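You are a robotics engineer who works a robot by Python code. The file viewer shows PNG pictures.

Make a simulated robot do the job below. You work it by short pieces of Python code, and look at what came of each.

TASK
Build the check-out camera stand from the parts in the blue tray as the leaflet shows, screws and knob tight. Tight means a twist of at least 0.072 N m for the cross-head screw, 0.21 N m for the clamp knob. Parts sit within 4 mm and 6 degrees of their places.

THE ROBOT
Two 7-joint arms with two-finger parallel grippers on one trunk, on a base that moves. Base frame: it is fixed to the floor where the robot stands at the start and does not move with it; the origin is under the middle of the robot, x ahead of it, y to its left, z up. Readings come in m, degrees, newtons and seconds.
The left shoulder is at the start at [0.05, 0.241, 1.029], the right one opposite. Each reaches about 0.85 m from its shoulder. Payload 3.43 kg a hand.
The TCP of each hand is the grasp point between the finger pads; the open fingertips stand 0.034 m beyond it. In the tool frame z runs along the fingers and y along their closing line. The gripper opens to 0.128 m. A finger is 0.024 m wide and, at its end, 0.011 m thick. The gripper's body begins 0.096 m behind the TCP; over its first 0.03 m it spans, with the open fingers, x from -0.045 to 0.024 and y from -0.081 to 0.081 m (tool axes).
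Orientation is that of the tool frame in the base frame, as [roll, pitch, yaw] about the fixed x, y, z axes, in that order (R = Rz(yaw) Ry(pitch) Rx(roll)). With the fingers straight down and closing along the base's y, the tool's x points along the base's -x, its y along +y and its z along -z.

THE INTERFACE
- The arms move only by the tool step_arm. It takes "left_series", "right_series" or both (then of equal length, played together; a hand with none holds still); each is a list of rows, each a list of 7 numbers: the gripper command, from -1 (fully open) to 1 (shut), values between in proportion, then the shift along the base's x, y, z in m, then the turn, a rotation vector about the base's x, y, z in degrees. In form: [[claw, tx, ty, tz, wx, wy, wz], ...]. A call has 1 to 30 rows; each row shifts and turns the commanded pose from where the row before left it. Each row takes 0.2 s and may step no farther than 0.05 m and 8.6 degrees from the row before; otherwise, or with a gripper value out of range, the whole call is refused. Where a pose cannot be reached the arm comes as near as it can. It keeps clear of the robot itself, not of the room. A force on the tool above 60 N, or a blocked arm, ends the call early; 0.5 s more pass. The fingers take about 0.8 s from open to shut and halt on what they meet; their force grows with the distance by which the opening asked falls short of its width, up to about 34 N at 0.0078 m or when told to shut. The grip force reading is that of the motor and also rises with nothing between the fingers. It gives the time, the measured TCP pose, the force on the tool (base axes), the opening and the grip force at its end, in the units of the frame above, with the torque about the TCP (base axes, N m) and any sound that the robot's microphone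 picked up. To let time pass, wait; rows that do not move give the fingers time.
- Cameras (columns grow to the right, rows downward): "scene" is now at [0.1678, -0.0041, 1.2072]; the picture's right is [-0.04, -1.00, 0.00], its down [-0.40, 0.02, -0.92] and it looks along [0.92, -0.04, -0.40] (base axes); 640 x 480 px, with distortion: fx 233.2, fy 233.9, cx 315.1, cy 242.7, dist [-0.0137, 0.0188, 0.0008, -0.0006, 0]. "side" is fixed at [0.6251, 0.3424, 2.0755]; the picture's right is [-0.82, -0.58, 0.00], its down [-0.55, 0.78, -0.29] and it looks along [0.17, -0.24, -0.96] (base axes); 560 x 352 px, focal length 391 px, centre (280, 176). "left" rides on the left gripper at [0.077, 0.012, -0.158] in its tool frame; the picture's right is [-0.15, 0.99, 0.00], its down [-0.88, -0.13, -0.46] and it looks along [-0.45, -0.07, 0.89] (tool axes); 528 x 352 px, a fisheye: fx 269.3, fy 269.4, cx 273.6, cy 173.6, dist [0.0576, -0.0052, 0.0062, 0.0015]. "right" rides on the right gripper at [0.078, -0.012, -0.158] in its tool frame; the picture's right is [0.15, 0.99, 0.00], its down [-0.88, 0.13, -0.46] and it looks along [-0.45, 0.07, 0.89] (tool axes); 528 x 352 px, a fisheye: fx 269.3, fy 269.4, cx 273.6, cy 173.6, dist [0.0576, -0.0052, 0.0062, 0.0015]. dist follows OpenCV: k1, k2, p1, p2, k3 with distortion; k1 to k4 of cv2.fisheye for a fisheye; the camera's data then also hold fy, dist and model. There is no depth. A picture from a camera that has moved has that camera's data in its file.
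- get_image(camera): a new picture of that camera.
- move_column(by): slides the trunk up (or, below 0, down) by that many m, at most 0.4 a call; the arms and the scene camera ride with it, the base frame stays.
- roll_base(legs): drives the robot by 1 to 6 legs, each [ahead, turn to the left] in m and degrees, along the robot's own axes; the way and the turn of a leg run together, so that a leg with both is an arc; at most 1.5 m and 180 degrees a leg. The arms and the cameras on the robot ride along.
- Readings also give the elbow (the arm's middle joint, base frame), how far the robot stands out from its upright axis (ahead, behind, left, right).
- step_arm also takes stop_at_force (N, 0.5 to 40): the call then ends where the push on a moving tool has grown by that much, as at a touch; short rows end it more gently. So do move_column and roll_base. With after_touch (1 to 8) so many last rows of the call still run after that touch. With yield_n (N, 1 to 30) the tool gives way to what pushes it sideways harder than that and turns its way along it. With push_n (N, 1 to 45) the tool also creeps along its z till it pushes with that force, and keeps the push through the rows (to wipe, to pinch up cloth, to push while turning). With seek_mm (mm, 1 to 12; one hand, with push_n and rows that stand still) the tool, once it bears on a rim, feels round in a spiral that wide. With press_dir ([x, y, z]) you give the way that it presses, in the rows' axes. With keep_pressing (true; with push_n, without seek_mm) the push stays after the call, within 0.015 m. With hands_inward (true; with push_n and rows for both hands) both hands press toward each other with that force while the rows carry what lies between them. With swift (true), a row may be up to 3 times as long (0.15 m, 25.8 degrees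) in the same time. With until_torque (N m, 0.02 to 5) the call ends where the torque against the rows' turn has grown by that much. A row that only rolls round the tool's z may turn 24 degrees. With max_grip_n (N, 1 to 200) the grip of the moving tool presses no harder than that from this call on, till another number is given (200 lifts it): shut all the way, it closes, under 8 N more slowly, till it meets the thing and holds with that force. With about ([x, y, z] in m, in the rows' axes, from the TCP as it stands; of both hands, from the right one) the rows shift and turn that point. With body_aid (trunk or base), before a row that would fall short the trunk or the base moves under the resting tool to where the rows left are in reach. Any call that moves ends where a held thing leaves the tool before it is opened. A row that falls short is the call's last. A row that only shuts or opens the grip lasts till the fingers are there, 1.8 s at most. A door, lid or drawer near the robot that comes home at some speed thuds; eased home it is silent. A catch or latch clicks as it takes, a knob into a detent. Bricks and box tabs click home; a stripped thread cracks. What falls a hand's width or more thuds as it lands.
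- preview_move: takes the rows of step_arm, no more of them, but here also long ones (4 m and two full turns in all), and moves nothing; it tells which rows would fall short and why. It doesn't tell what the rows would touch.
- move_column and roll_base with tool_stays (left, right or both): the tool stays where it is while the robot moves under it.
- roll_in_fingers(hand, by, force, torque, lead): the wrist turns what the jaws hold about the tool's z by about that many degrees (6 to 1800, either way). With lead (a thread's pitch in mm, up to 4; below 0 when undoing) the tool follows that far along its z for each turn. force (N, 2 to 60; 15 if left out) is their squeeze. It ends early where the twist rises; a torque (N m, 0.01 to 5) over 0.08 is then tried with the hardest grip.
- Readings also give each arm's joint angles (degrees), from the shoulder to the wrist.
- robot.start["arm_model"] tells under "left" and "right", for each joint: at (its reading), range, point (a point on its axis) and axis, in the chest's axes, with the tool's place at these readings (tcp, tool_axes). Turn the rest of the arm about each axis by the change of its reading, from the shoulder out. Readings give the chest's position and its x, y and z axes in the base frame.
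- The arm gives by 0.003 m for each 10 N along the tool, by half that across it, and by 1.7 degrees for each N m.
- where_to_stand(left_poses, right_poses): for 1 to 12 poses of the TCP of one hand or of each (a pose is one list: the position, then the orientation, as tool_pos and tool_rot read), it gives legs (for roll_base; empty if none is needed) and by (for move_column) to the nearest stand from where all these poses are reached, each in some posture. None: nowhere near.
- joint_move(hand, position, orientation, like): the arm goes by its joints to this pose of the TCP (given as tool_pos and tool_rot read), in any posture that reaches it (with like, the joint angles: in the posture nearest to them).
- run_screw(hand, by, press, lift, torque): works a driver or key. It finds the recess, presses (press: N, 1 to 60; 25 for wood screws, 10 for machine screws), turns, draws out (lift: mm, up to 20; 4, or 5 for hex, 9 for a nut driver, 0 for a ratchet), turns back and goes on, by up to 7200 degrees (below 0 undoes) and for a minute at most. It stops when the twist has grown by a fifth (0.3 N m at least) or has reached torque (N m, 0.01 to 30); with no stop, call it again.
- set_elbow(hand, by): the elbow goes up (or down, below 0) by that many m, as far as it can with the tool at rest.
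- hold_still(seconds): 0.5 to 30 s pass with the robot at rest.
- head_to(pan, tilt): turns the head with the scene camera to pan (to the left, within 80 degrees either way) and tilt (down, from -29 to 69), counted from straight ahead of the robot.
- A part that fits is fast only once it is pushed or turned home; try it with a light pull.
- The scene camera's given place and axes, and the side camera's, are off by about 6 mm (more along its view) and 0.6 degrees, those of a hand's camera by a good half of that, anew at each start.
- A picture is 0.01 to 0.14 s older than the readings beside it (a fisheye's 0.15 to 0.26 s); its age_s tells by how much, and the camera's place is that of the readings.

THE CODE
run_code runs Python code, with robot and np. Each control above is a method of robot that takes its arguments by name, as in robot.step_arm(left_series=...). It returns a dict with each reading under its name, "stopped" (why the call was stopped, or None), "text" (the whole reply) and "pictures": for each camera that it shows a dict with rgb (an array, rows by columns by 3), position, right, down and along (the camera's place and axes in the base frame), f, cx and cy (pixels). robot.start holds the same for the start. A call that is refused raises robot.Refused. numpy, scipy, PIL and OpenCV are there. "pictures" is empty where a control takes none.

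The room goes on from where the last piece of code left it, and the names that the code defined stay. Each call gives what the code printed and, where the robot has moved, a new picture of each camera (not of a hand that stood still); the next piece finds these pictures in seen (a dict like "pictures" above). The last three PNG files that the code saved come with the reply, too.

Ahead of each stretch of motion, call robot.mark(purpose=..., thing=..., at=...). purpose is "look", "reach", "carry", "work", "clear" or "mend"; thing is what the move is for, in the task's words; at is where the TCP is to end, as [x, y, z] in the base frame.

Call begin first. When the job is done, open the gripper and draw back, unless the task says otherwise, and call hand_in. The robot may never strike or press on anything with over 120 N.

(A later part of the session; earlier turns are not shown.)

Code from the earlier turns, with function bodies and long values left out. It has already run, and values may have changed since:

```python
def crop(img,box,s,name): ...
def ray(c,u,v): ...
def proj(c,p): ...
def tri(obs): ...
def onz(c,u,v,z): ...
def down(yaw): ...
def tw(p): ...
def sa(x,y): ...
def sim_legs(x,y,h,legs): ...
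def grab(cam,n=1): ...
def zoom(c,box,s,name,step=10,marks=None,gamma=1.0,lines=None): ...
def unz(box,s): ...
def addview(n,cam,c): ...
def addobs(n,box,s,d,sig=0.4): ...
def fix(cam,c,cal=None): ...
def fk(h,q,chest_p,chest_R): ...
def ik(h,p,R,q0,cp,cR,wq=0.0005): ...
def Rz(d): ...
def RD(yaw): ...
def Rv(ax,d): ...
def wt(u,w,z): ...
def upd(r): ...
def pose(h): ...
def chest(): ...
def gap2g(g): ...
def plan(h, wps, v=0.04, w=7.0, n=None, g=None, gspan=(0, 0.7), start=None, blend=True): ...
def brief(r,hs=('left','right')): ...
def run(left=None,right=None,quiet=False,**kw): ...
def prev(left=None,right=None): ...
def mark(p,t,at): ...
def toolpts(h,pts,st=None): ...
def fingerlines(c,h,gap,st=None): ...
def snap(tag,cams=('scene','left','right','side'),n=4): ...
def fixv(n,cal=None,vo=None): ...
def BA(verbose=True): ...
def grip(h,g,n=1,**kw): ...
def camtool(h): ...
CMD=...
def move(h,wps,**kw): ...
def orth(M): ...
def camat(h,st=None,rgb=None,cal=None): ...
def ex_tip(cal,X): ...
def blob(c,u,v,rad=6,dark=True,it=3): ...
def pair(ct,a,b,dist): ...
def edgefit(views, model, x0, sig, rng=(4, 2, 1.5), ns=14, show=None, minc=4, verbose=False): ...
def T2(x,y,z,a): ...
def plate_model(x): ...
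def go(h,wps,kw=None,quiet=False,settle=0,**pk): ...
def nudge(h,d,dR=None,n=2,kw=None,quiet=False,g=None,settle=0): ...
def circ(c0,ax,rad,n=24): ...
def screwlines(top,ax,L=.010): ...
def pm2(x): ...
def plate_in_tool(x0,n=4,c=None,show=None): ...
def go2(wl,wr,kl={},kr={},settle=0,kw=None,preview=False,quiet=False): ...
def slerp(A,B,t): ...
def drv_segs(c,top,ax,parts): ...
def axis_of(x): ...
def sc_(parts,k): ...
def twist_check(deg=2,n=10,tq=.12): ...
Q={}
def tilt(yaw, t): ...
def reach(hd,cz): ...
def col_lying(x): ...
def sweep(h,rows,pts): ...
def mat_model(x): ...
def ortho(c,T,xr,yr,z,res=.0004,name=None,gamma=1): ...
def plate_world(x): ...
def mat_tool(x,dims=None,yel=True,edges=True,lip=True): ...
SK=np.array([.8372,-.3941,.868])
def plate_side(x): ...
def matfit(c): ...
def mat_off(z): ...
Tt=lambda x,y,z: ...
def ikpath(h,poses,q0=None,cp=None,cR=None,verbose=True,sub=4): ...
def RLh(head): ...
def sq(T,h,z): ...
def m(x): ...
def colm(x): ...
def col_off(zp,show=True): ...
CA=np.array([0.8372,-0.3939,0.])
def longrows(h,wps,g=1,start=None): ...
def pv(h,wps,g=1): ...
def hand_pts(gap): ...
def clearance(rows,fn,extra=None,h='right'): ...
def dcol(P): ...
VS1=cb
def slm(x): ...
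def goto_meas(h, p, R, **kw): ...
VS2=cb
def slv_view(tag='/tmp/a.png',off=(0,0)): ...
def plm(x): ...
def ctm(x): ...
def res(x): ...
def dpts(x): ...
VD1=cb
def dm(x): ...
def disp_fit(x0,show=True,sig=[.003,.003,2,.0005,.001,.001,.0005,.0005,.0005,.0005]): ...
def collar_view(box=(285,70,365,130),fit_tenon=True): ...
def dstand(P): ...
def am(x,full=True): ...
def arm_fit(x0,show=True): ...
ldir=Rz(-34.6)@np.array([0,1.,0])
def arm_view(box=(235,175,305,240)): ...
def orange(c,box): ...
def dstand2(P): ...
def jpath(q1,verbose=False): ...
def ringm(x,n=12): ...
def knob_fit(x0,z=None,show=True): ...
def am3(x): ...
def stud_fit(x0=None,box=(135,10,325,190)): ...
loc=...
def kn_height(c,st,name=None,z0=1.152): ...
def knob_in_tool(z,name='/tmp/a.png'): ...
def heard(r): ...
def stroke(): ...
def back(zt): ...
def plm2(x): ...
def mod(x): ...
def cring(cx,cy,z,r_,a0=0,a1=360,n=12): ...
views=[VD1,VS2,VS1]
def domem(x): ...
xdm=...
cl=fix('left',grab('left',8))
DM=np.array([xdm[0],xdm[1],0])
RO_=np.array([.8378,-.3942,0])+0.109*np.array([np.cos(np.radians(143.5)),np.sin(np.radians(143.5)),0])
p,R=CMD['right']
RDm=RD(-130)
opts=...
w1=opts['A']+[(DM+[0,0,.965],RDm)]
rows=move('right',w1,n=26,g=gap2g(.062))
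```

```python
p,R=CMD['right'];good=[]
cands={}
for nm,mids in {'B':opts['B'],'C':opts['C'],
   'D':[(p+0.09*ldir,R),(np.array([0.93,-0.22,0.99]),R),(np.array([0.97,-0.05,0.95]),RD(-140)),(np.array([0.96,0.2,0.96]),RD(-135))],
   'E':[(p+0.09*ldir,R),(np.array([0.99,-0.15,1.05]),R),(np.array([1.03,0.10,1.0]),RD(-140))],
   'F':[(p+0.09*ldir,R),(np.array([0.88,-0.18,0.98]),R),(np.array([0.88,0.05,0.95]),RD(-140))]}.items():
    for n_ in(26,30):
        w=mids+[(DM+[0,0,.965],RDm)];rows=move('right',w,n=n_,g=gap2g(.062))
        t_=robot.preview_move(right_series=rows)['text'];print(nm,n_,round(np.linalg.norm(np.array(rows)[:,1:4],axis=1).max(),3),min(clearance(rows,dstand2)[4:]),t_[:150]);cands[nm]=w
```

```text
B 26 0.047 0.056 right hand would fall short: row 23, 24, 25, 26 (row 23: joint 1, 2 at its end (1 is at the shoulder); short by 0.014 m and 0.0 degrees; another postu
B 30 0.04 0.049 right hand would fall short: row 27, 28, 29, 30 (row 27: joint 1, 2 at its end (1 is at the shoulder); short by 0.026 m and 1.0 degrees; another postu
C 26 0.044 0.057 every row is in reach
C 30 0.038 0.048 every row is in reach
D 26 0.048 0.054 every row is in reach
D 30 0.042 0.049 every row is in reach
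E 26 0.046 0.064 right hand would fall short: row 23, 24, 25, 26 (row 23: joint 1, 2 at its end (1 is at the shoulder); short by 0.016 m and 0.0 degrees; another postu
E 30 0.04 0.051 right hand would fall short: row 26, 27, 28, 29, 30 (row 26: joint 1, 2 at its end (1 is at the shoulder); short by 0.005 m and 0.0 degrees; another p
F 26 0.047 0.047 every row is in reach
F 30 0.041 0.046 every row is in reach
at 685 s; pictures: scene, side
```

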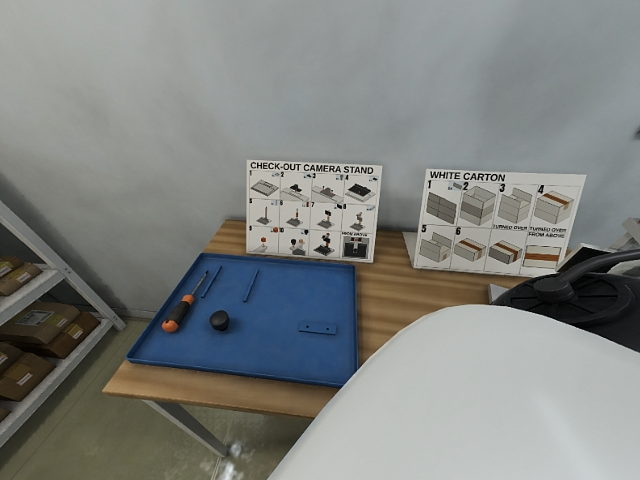

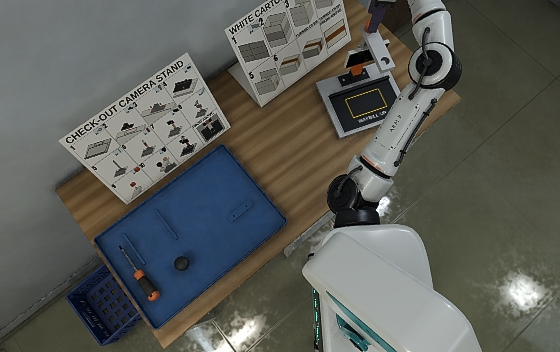

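```python
w1=cands['C'];rows=move('right',w1,n=27,g=gap2g(.062));rows+=[[rows[-1][0],0,0,0,0,0,0]]*3
t_=robot.preview_move(right_series=rows)['text'];print(t_)
if 'every row' in t_:
    mark('reach','camera',DM+[0,0,.912])
    r=go('right',w1,n=27,g=gap2g(.062),settle=3)
    c=grab('right',8);VM1=camat('right',st=pose('right'),rgb=c['rgb']);views=[VM1]
    xdm2=edgefit(views,domem,xdm,[.003,.003,.0005,.0005,.0005],rng=(4,2,1.5),ns=4,minc=2,show={0:((230,85,320,175),9,'/tmp/a.png',.5)},verbose=True);print(xdm2)
    c3=grab('side',8);zoom(c3,(305,5,435,150),8,'/tmp/c.png',gamma=0.7)
```

```text
every row is in reach
t 691.0
right: p [0.918, 0.4407, 0.9575] tw [0.778  0.657  0.9575] rot [-179.8, -0.1, 49.7] F [0.5, 0.5, -0.5] T [0.01, 0.01, 0.0] gap 0.0622 gf 0.0
   q [69.0, 27.6, -65.6, 86.6, -109.9, 102.2, 41.4] elbow [0.9048, 0.1457, 1.1363]
right joints allow a turn about the tool's z of: [130.0, -210.0]
stops so far: 1
n 82 med px 0.20662103511490515
[0.9184 0.4404 0.8967 0.0203 0.8732]
at 691 s; pictures: scene, right, side, a.png, c.png
```

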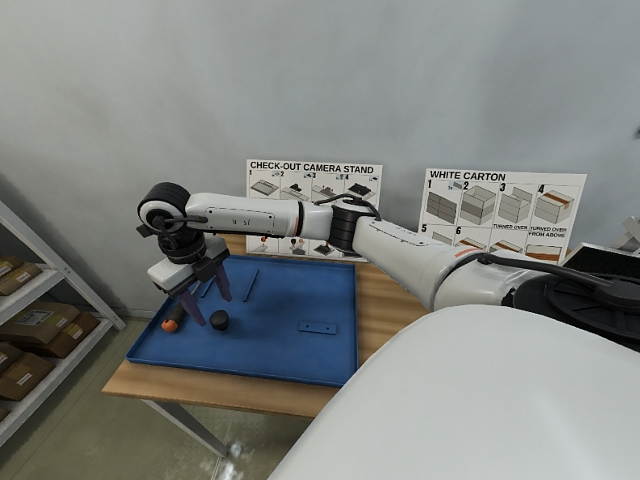

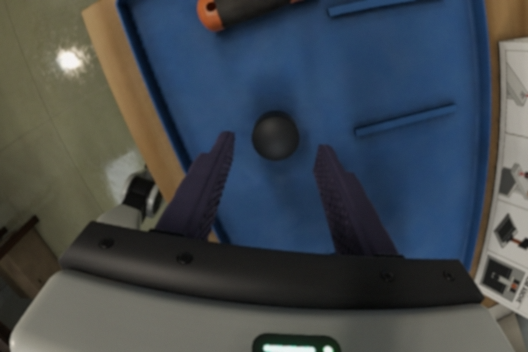

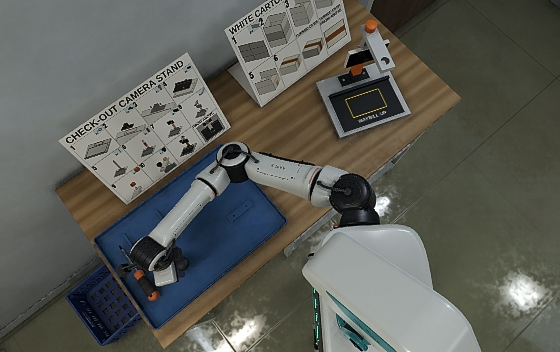

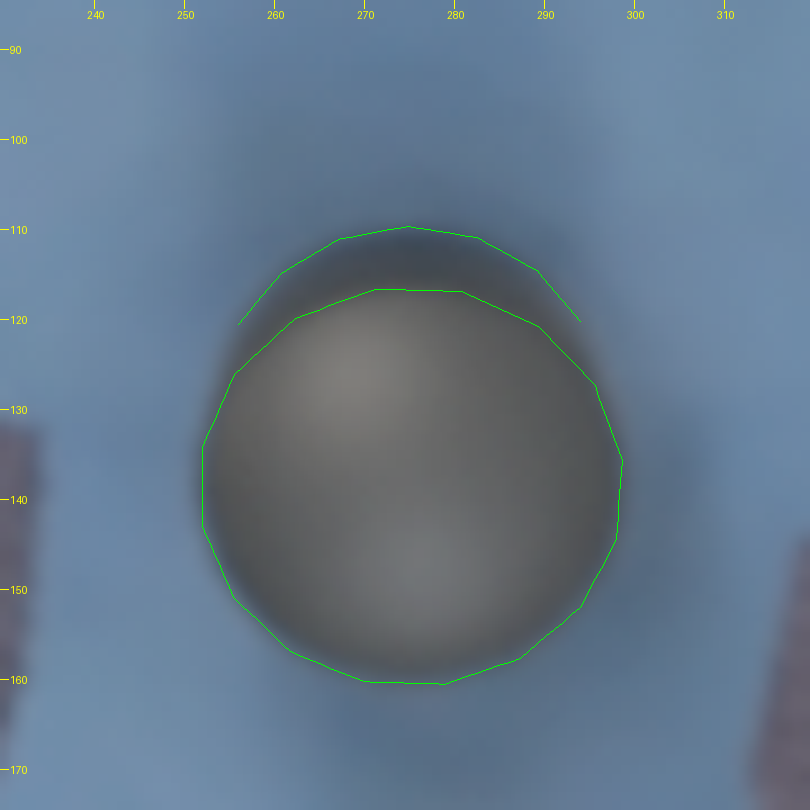

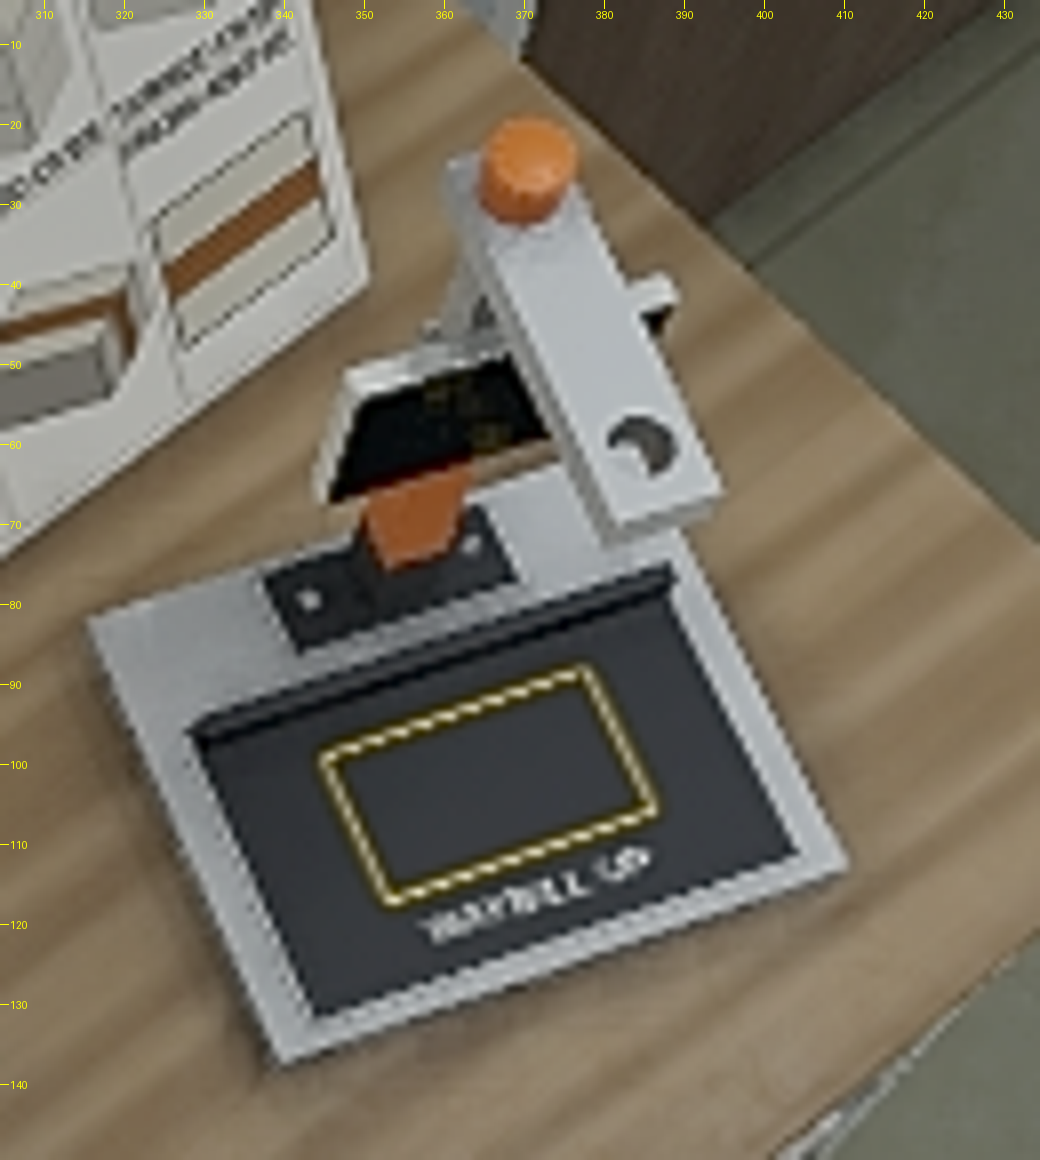

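```python
gM=np.array([xdm2[0],xdm2[1],.9115])
r=goto_meas('right',gM,RDm,n=4,g=gap2g(.054),settle=2)
def dome_fit(x0,name='/tmp/a.png'):
    global views
    c=grab('right',8);p,R=pose('right');cb=camat('right',st=(p,R),rgb=c['rgb']);views=[cb]
    x=edgefit(views,domem,x0,[.003,.003,.0003,.0003,.0005],rng=(4,2,1.5),ns=4,minc=2,show={0:((230,110,320,200),9,name,.5)});print(x,'in tool',R.T@(x[:3]-p));return x,R.T@(x[:3]-p)
x0=xdm2.copy();x0[2]=.8955;xdm3,e_=dome_fit(x0)
if np.hypot(*e_[:2])<0.003:
    r=nudge('right',CMD['right'][1]@(e_*[1,1,0]),n=1,g=1,settle=4)
    xdm4,MT_=dome_fit(xdm3,'/tmp/b.png')
```

```text
t 692.3
right: p [0.918, 0.4412, 0.9107] tw [0.7779 0.6575 0.9107] rot [-179.9, -0.1, 49.7] F [0.1, 1.0, -0.1] T [0.01, 0.0, -0.02] gap 0.0546 gf 0.0
   q [65.0, 27.5, -68.0, 84.6, -113.1, 96.9, 40.0] elbow [0.8998, 0.1425, 1.1184]
right joints allow a turn about the tool's z of: [140.0, -210.0]
stops so far: 1
[0.917  0.4401 0.8956 0.0204 0.8721] in tool [-0.0015  0.      0.0151]
t 693.7
right: p [0.9163, 0.4403, 0.9101] tw [0.7765 0.6562 0.9101] rot [-179.9, -0.1, 49.8] F [0.3, -0.2, -0.5] T [-0.01, -0.01, -0.02] gap 0.0402 gf 34.0
   q [64.8, 27.7, -68.0, 85.2, -113.1, 97.0, 40.3] elbow [0.8965, 0.1444, 1.1175]
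right joints allow a turn about the tool's z of: [140.0, -210.0]
stops so far: 1
[0.9172 0.4407 0.8957 0.0203 0.872 ] in tool [0.0008 0.0005 0.0144]
at 694 s; pictures: scene, right, side, a.png, b.png
```

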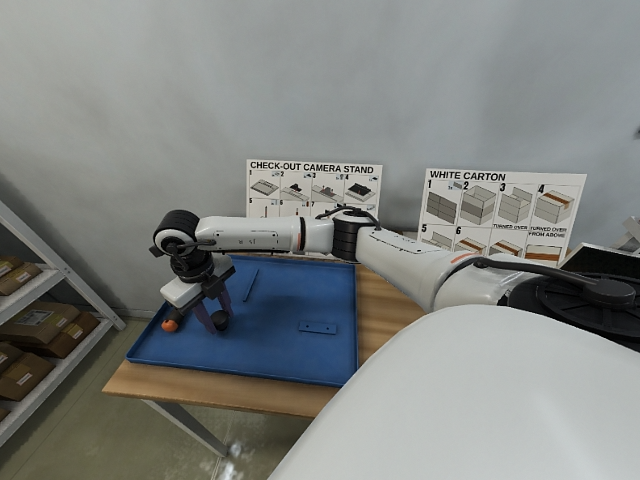

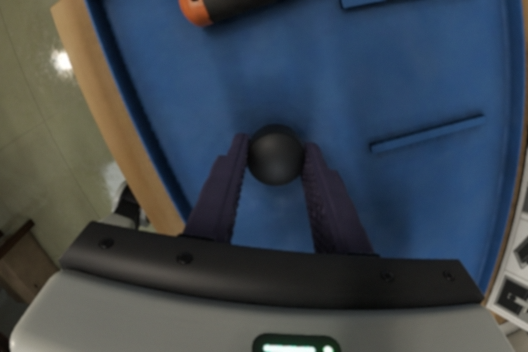

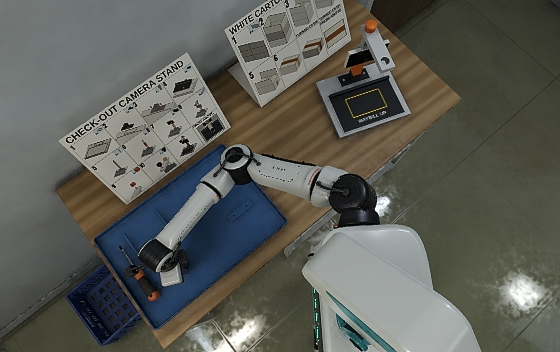

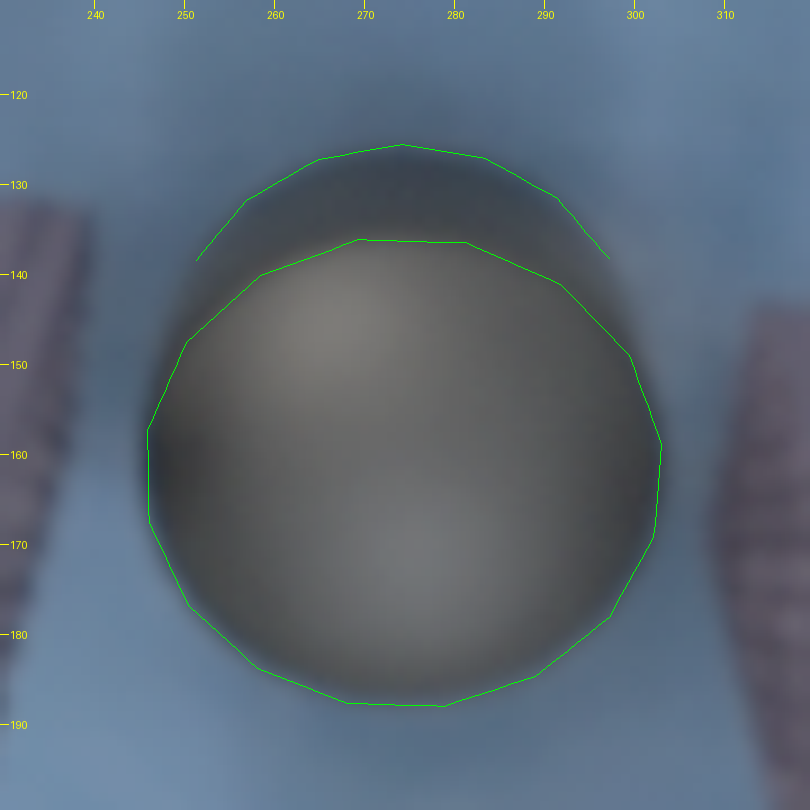

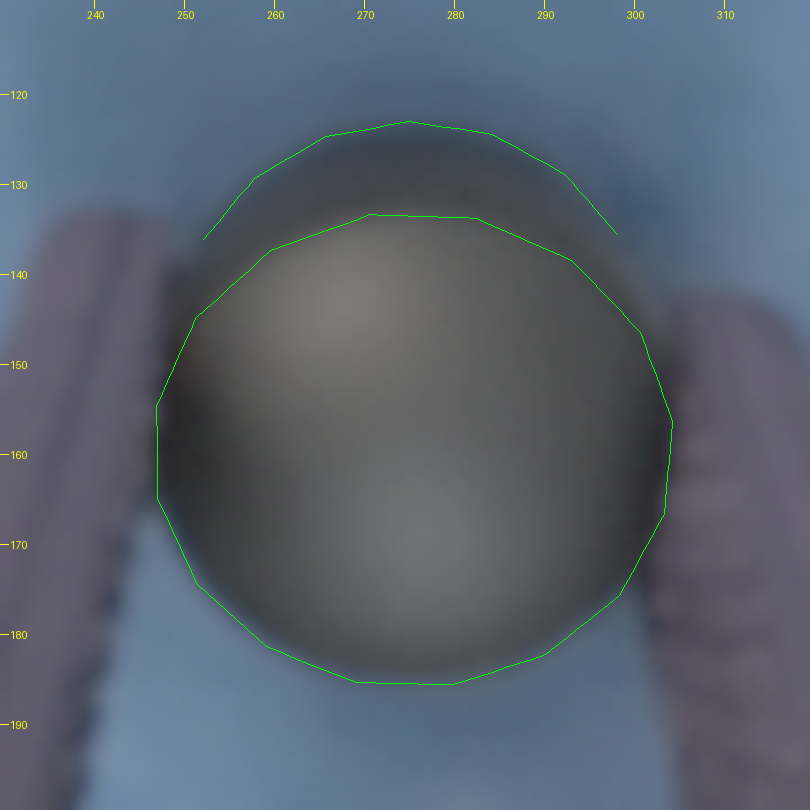

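```python
p,R=CMD['right']
w2=[(p+[0,0,.06],RDm),(np.array([0.97,0.16,1.03]),RD(-165)),(np.array([0.955,-0.06,1.115]),RD(-195))]
rows=move('right',w2,n=18);t_=robot.preview_move(right_series=rows)['text'];print(t_,np.linalg.norm(np.array(rows)[:,1:4],axis=1).max())
if 'every row' in t_:
    mark('carry','camera',RO_+[0,0,1.171])
    r=go('right',w2,n=18)
    print('J2',r['right_joint angles'][1],'elbow',r['right_elbow'])
```

```text
every row is in reach 0.04062323575194098
t 697.7
right: p [0.9549, -0.0591, 1.1085] tw [0.9392 0.1825 1.1085] rot [180.0, -0.1, -15.0] F [0.2, 0.6, -0.2] T [-0.01, 0.03, 0.0] gap 0.0402 gf 34.1
   q [65.3, 118.1, -55.1, 109.8, -74.9, 97.9, 49.6] elbow [0.7015, -0.2126, 1.3002]
right joints allow a turn about the tool's z of: [140.0, -220.0]
stops so far: 1
J2 118.1 elbow [0.7015, -0.2126, 1.3002]
at 698 s; pictures: scene, right, side
```

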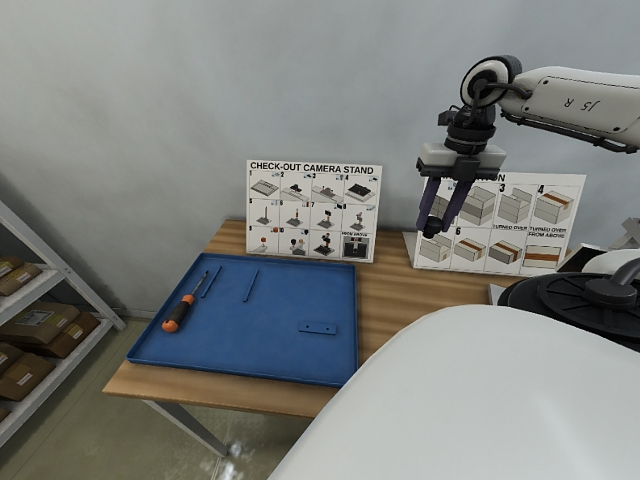

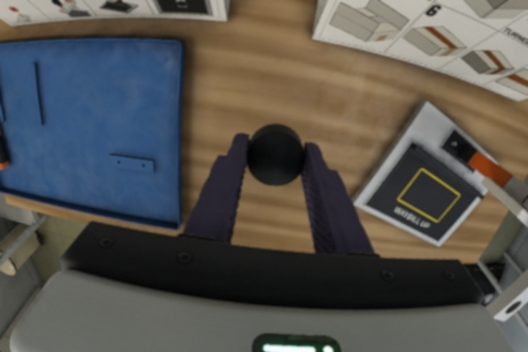

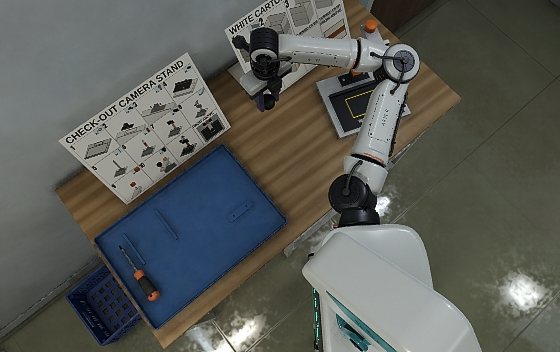

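```python
r=upd(robot.roll_base(legs=[[0,-19.0]]));brief(r,('right',));print(r['robot x, y, heading'])
CMD['right']=pose('right');CMD['left']=pose('left')
RDo=RD(-216);topM=RO_+[0,0,1.1335+.010+.054]-RDo@(MT_*[1,1,0])
w3=[(topM+0.07*ldir+[0,0,.002],RDo),(topM,RDo)]
def dstand3(P):
    return np.minimum(dstand2(P),np.hypot(np.clip(np.hypot(*(P[:,:2]-CA[:2]).T)-.017,0,None),np.clip(P[:,2]-1.151,0,None)))
ext=np.vstack([circ([0,0,.038],[0,0,1],.0205,13),circ([0,0,.054],[0,0,1],.012,9)])
rows=move('right',w3,n=10);print(clearance(rows,dstand3,ext));prev(right=rows)
pv('right',w3+[(topM-[0,0,.027],RDo),(topM+[0,0,.012],RDo)])
```

```text
t 699.2
right: p [0.8321, -0.2127, 1.1084] tw [0.8589 0.003  1.1084] rot [-179.9, 0.0, -34.0] F [0.5, 0.3, -1.1] T [0.03, 0.04, -0.06] gap 0.0402 gf 34.0
   q [65.3, 118.2, -55.1, 109.7, -74.7, 97.8, 49.8] elbow [0.5419, -0.2771, 1.3]
stops so far: 1
[0.4258, 0.2394, 19.6]
[0.088, 0.085, 0.077, 0.062, 0.049, 0.039, 0.022, 0.011, 0.011, 0.01]
10 rows: every row is in reach
every row is in reach
at 699 s; pictures: scene, right, left, side
```

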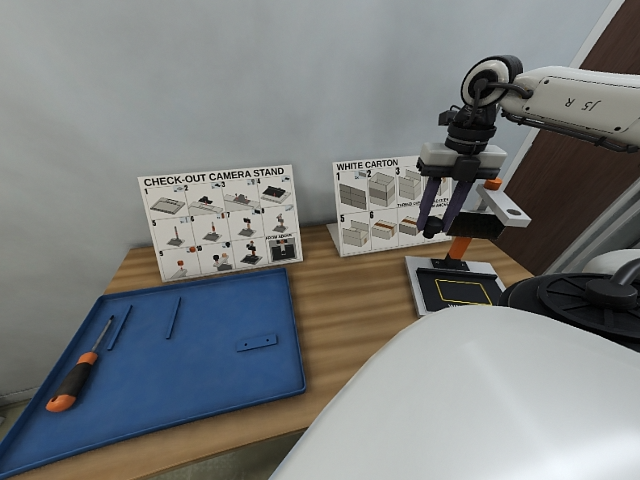

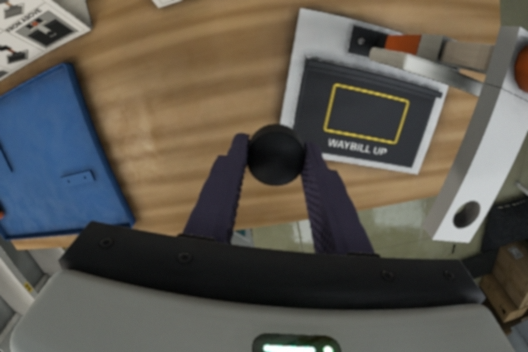

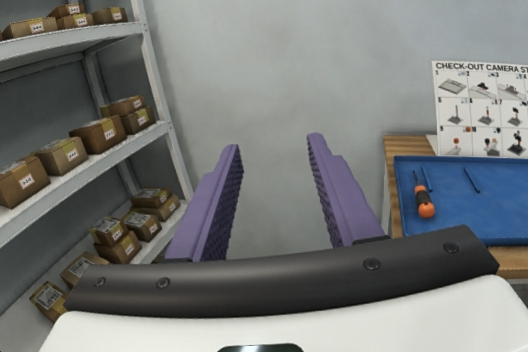

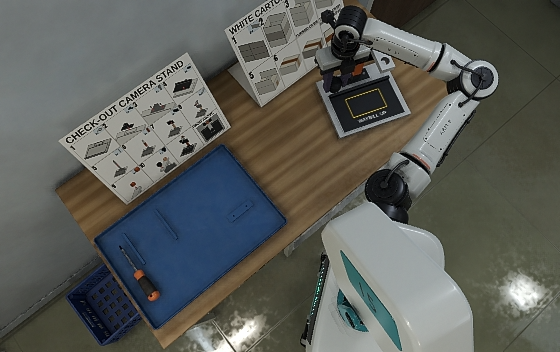

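```python
c=grab('right',10);VSIDE=camat('right',st=pose('right'),rgb=c['rgb']);zoom(c,(340,10,528,130),8,'/tmp/b.png',gamma=.8)
topM=topM+[0,0,.002];w3=[(topM+0.07*ldir+[0,0,.002],RDo),(topM,RDo)]
r=go('right',w3,n=10,settle=4)
c=grab('right',10);zoom(c,(170,0,390,220),5,'/tmp/a.png',gamma=.8)
```

```text
t 702.1
right: p [0.7493, -0.33, 1.2016] tw [ 0.8082 -0.1314  1.2016] rot [179.8, -0.2, -35.9] F [-0.1, -0.1, -1.0] T [-0.03, 0.02, 0.01] gap 0.0402 gf 34.1
   q [58.8, 134.5, -49.3, 91.6, -67.6, 105.4, 23.3] elbow [0.4743, -0.2497, 1.3499]
right joints allow a turn about the tool's z of: [160.0, -190.0]
stops so far: 1
at 702 s; pictures: scene, right, left, side, b.png, a.png
```

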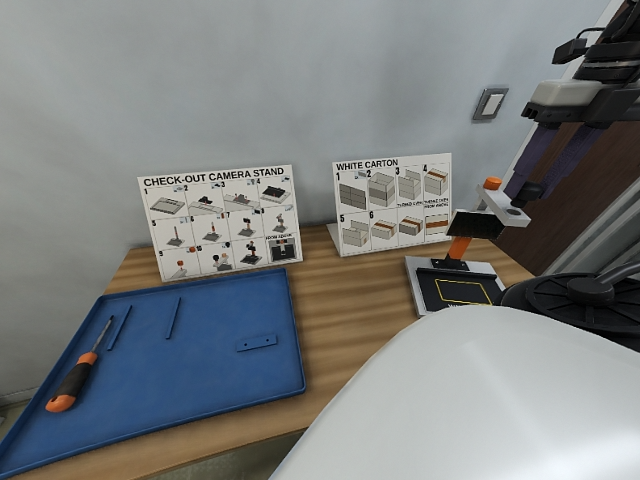

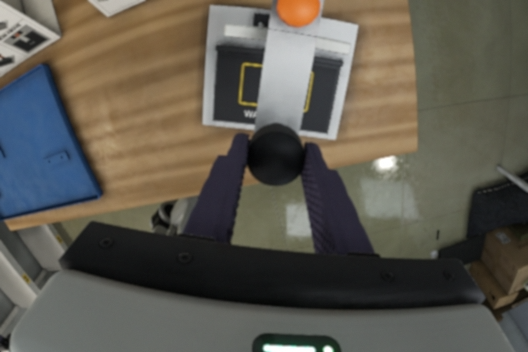

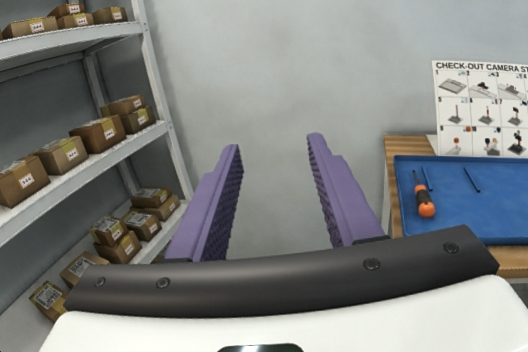

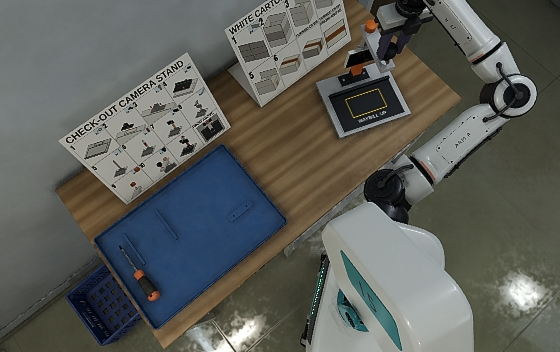

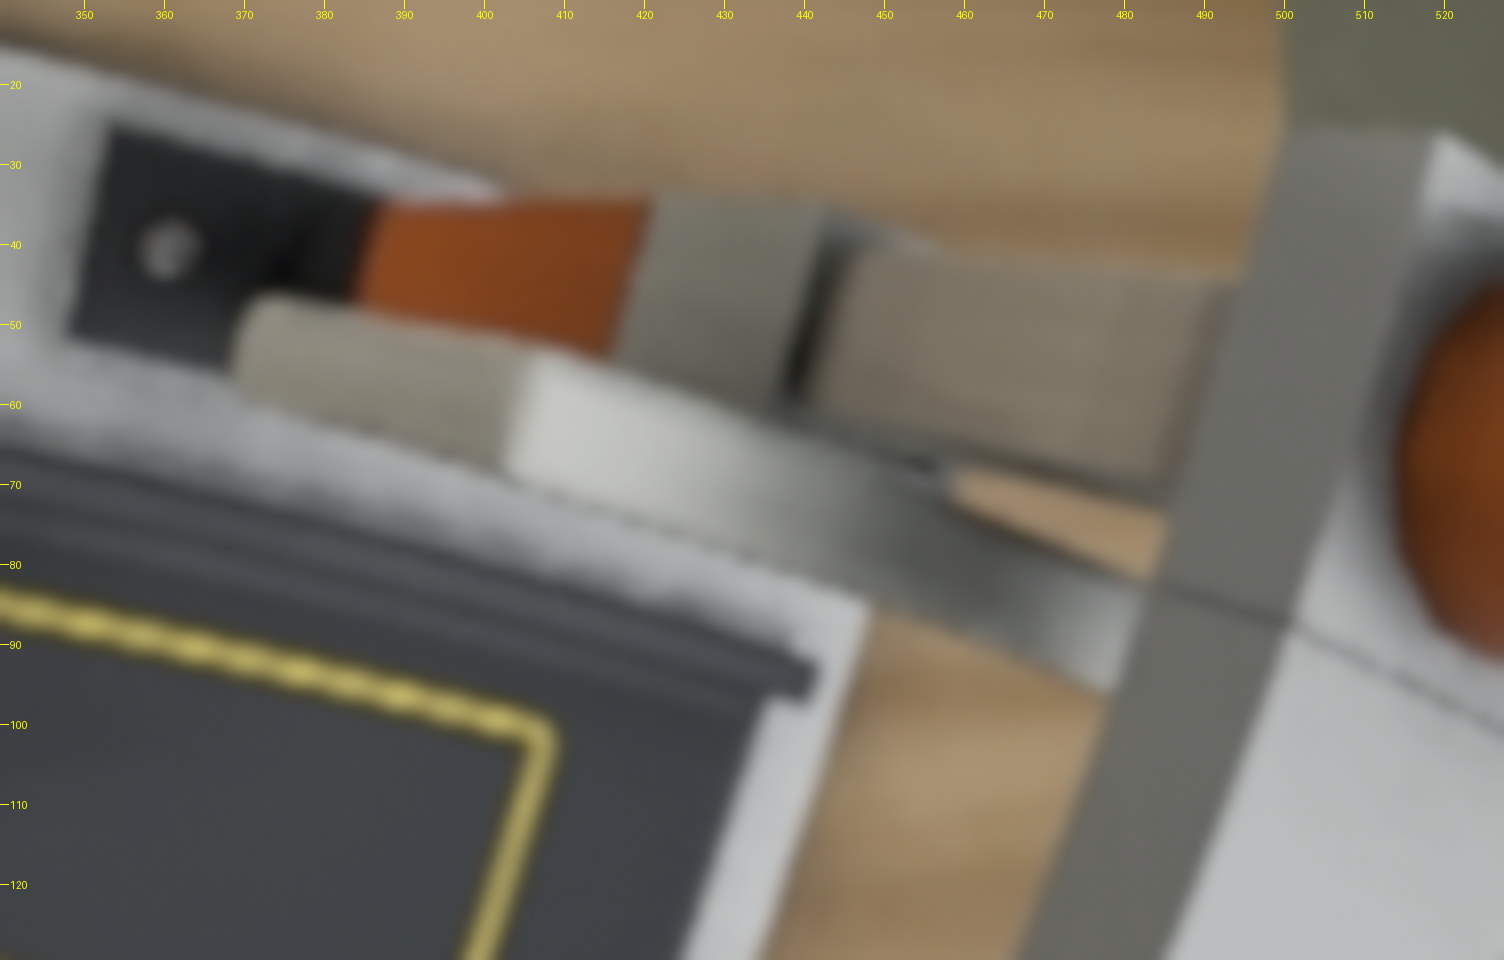

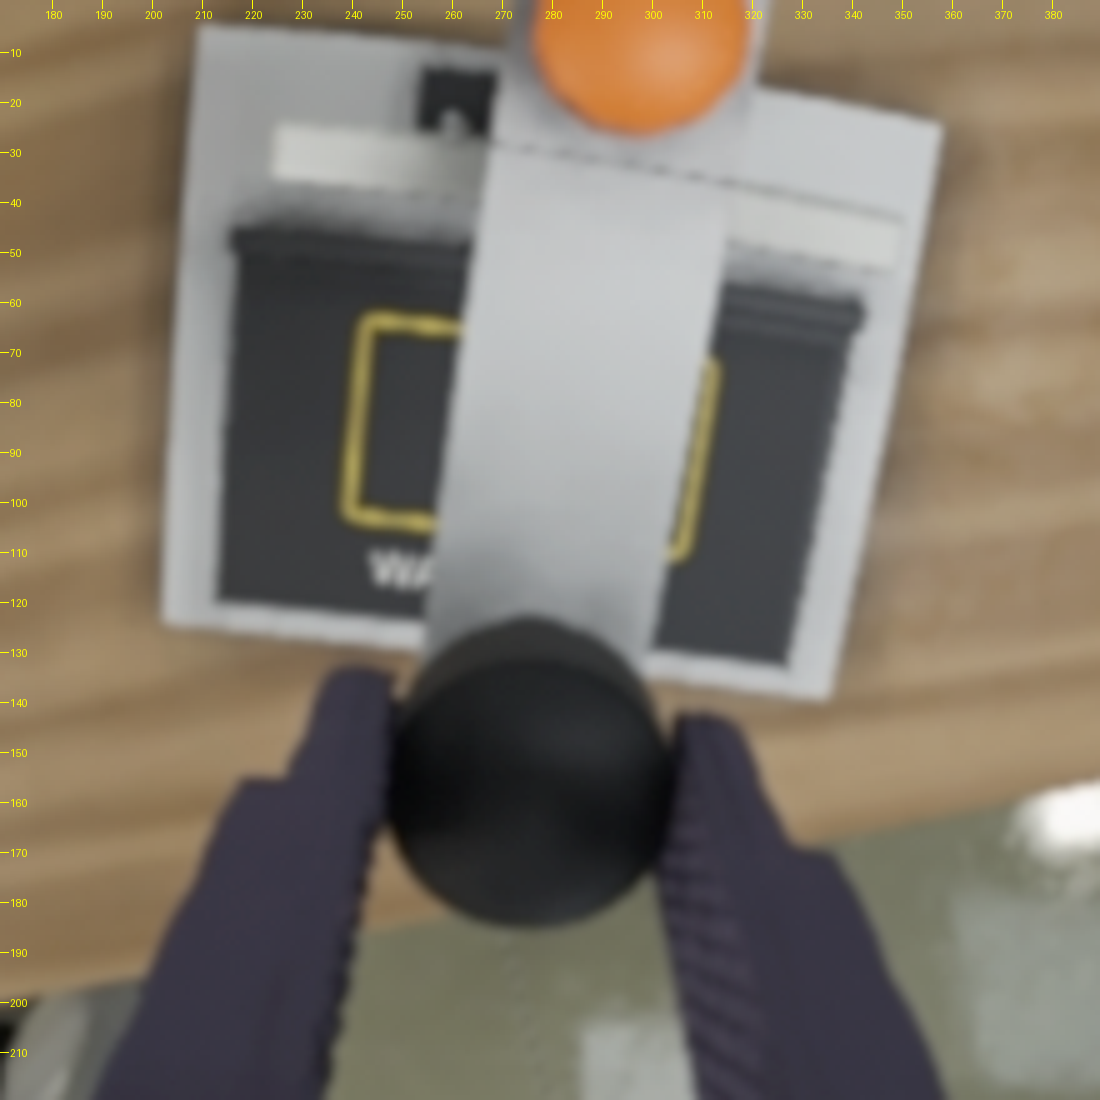

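```python
print(pose('right'), CMD['right'])
```

```text
(array([ 0.7493, -0.33  ,  1.2016]), array([[ 0.81  , -0.5864,  0.0008],
       [-0.5864, -0.81  , -0.0049],
       [ 0.0035,  0.0035, -1.    ]])) (array([ 0.7498, -0.3285,  1.1995]), array([[ 0.809 , -0.5878,  0.    ],
       [-0.5878, -0.809 ,  0.    ],
       [ 0.    ,  0.    , -1.    ]]))
at 702 s; pictures: none, as the robot has not moved
```

```python
c=grab('right',6);cR=camat('right',st=pose('right'),rgb=c['rgb'])
def mod2(x):
    R_=Rz(x[3]);o=np.array(x[:3]);T=lambda a,b,c_=0:o+R_@np.array([a,b,c_]);hw=.0199;e1=.134
    S=[(T(.024,-hw),T(.075,-hw)),(T(.024,hw),T(.075,hw)),(T(.02,-hw),T(.02,hw))]
    return S
x0=[0.8378,-0.3942,1.1335,143.5]
ln=[proj(cR,np.linspace(s_[0],s_[1],8)) for s_ in mod(x0)+mod2(x0)+plm2([SK[0],SK[1],-34.6])]
zoom(cR,(0,0,528,352),2.4,'a.png',step=20,lines=ln,gamma=.7)
zoom(cR,(180,40,400,300),4,'b.png',step=10,gamma=.6)
s=grab('scene',4)
zoom(s,(200,80,460,300),4,'c.png',step=20,gamma=.7)
```

```text
at 702 s; pictures: a.png, b.png, c.png
```

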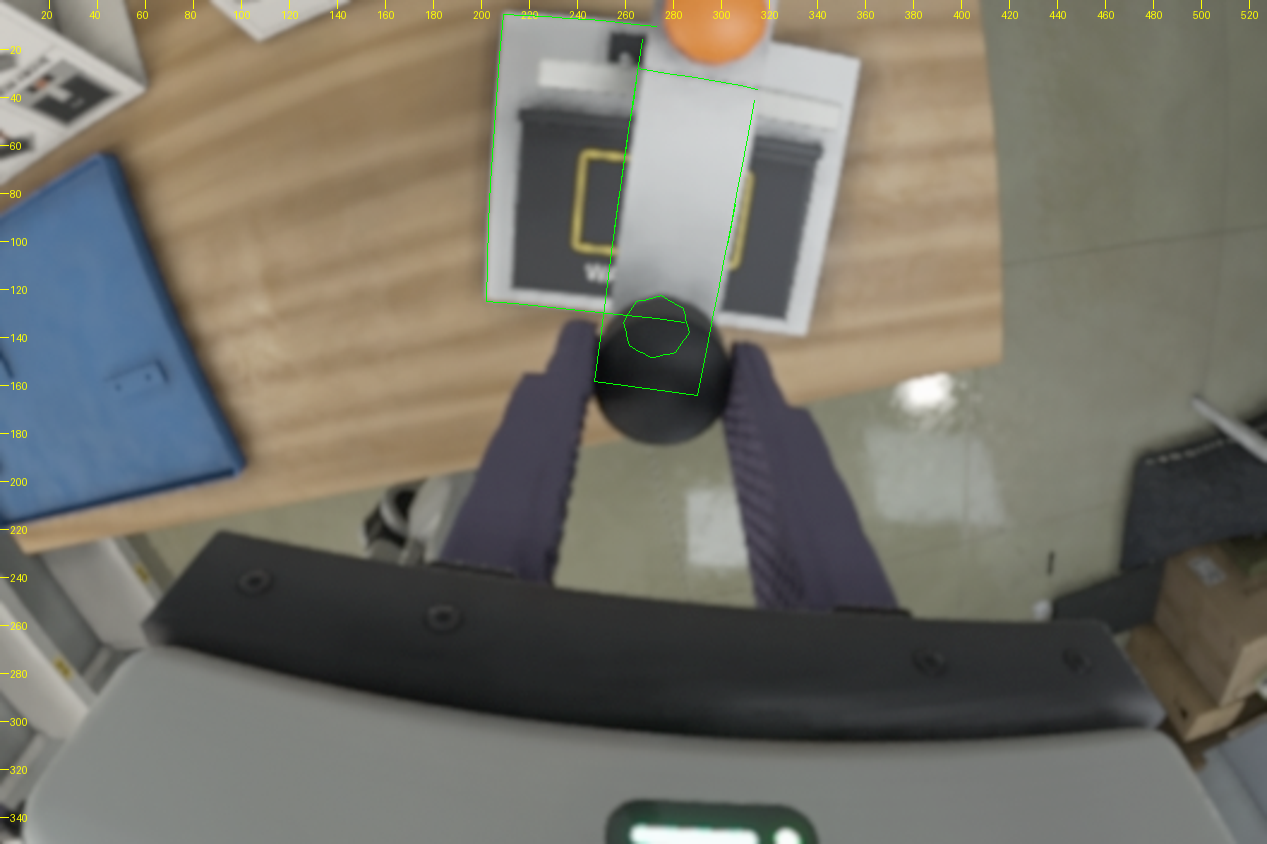

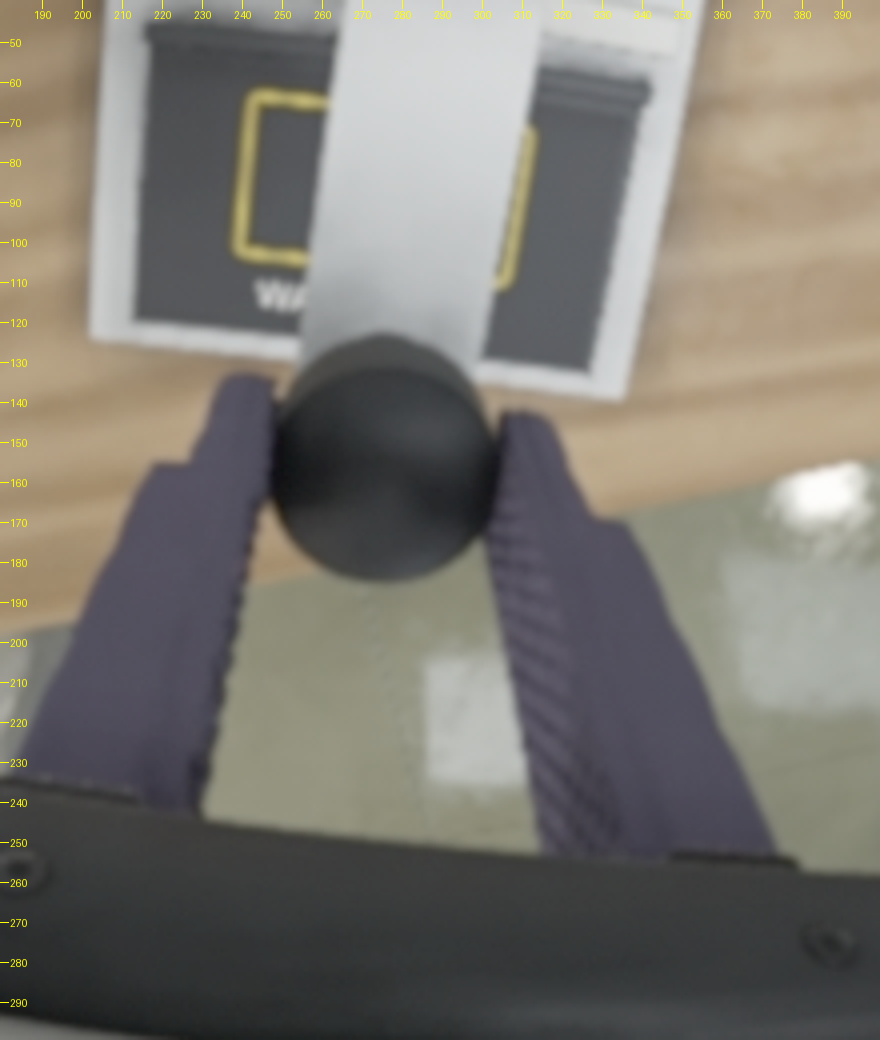

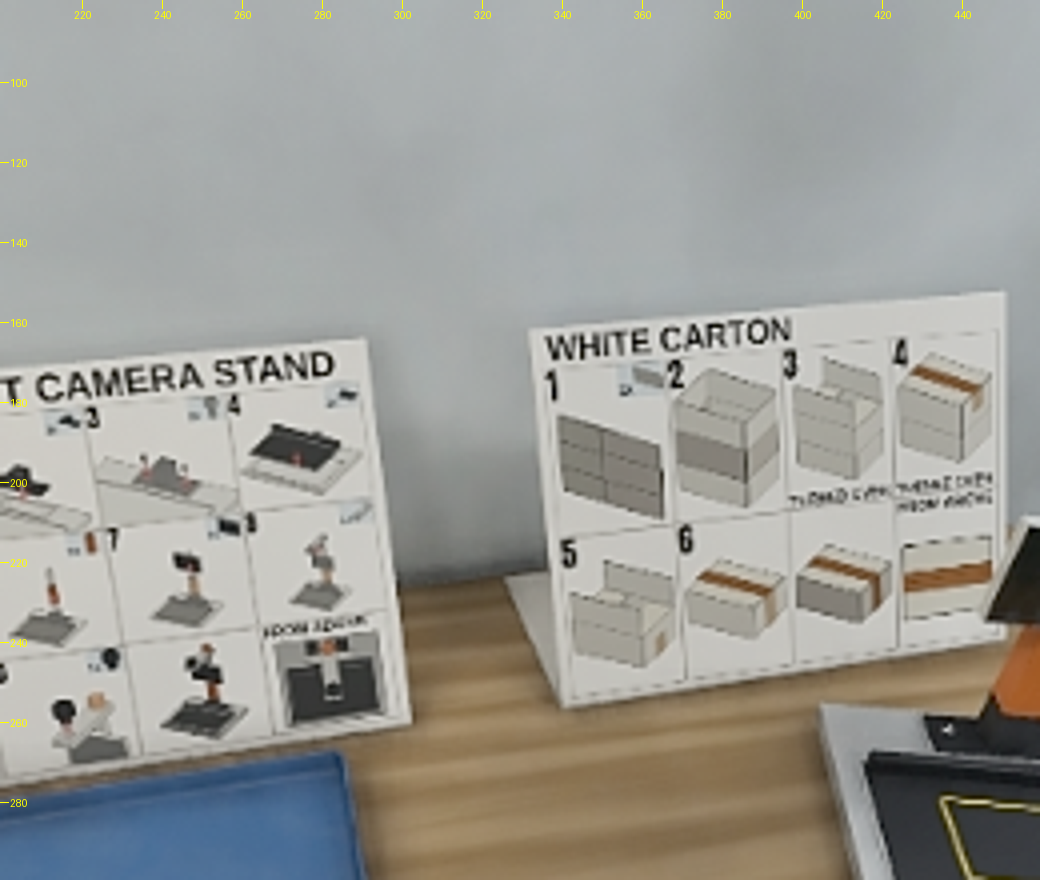

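```python
def mod2(x):
    R_=Rz(x[3]);o=np.array(x[:3]);T=lambda a,b,c_=0:o+R_@np.array([a,b,c_]);hw=x[4]
    S=[(T(.026,-hw),T(.06,-hw)),(T(.06,-hw),T(.098,-hw)),(T(.026,hw),T(.06,hw)),(T(.06,hw),T(.098,hw))]
    return S
xa=edgefit([cR],mod2,[0.8378,-0.3942,1.1335,143.5,.0199],[.002,.002,.0001,1,.001],rng=(4,2,1.5),verbose=True,show={0:((230,0,350,150),6,'a.png',1.3)})
print(xa)
xp=edgefit([cR],plm2,[SK[0],SK[1],-34.6],[.003,.003,1],verbose=True)
print('plate',xp)
zoom(cR,(250,0,340,60),12,'b.png',step=5,gamma=2.5)
p,R=pose('right');stem=p+R@np.array([MT_[0],MT_[1],.054]);print('stem end',stem)
hole=np.array(xa[:3])+Rz(xa[3])@np.array([.109,0,0]);print('hole',hole,'diff tool',R.T@(hole-stem))
```

```text
n 55 med px 0.20010812176388945
[  0.837   -0.3954   1.1335 143.7809   0.0198]
n 41 med px 0.090285082112942
plate [  0.8382  -0.3948 -34.7644]
stem end [ 0.7498 -0.3311  1.1476]
hole [ 0.7491 -0.331   1.1335] diff tool [-0.0007  0.0003  0.0141]
at 702 s; pictures: a.png, b.png
```

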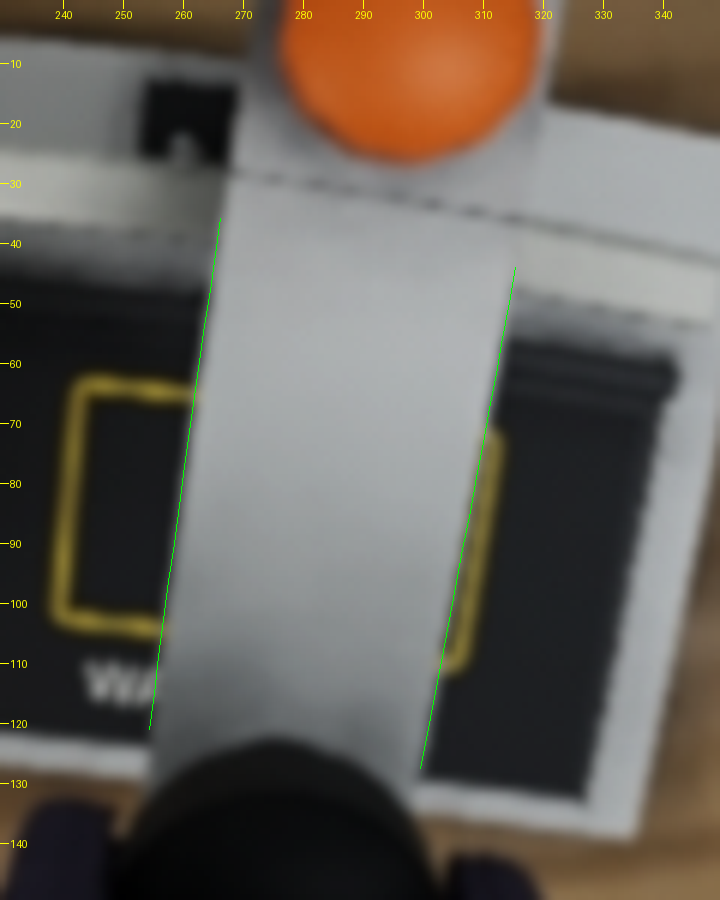

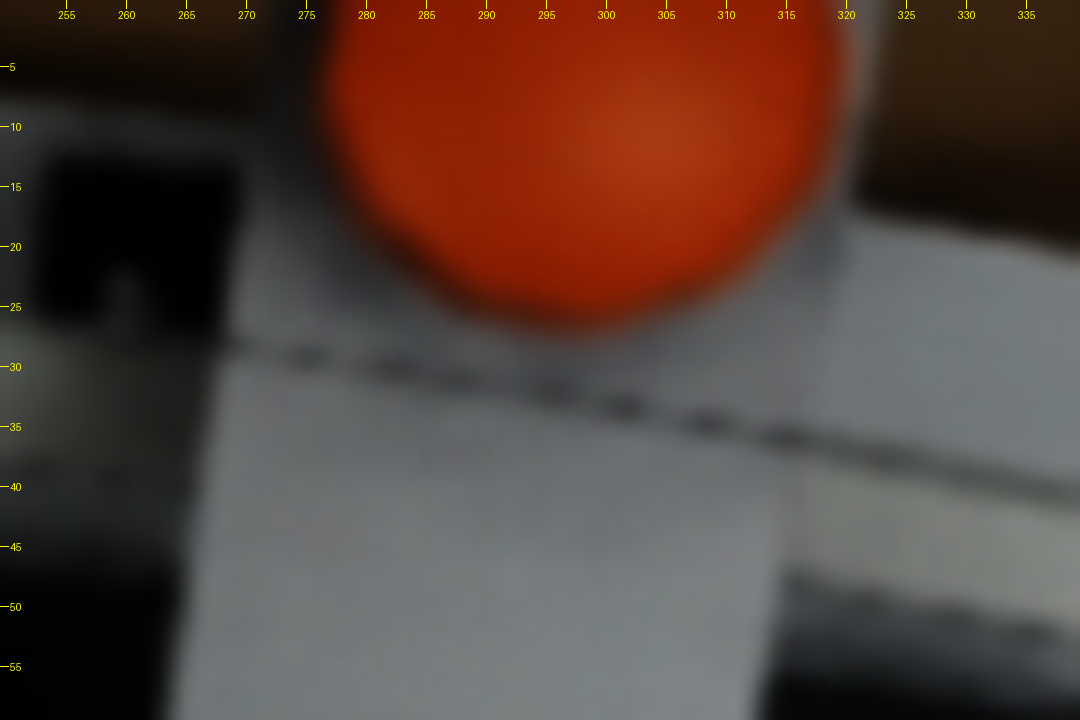

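```python
pts=[(269,28.3),(275,29.2),(282,30.2),(288,31.1),(295.3,32.3),(301.5,33.4),(308.3,34.7),(315,36.0)]
Q=np.array([onz(cR,q,1.1335) for q in pts]) if True else None
loc=(Q-np.array(xa[:3]))@Rz(xa[3]);print(loc)
# knob near edge
Qk=np.array([onz(cR,q,1.15) for q in [(276.5,6),(320,4),(297,27.3),(283,21.5),(311,22)]]);print((Qk-np.array(xa[:3]))@Rz(xa[3]))
```

```text
Traceback (most recent call last):
  File "code208", line 2, in <module>
    Q=np.array([onz(cR,q,1.1335) for q in pts]) if True else None
                ~~~^^^^^^^^^^^^^
TypeError: onz() missing 1 required positional argument: 'z'
at 702 s; pictures: none, as the robot has not moved
```

```python
Q=np.array([onz(cR,q[0],q[1],1.1335) for q in pts])
loc=(Q-np.array(xa[:3]))@Rz(xa[3]);print(loc)
Qk=np.array([onz(cR,q[0],q[1],1.15) for q in [(276.5,6),(320,4),(297,27.3),(283,21.5),(311,22)]]);print((Qk-np.array(xa[:3]))@Rz(xa[3]))
```

```text
[[ 0.0197 -0.0186 -0.    ]
 [ 0.0197 -0.0138 -0.    ]
 [ 0.0196 -0.0083 -0.    ]
 [ 0.0196 -0.0035 -0.    ]
 [ 0.0196  0.0023 -0.    ]
 [ 0.0196  0.0073 -0.    ]
 [ 0.0196  0.0128 -0.    ]
 [ 0.0196  0.0183 -0.    ]]
[[ 0.0035 -0.0154  0.0165]
 [-0.0037  0.0154  0.0165]
 [ 0.0166  0.0018  0.0165]
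 [ 0.0141 -0.009   0.0165]
 [ 0.0109  0.0112  0.0165]]
at 702 s; pictures: none, as the robot has not moved
```

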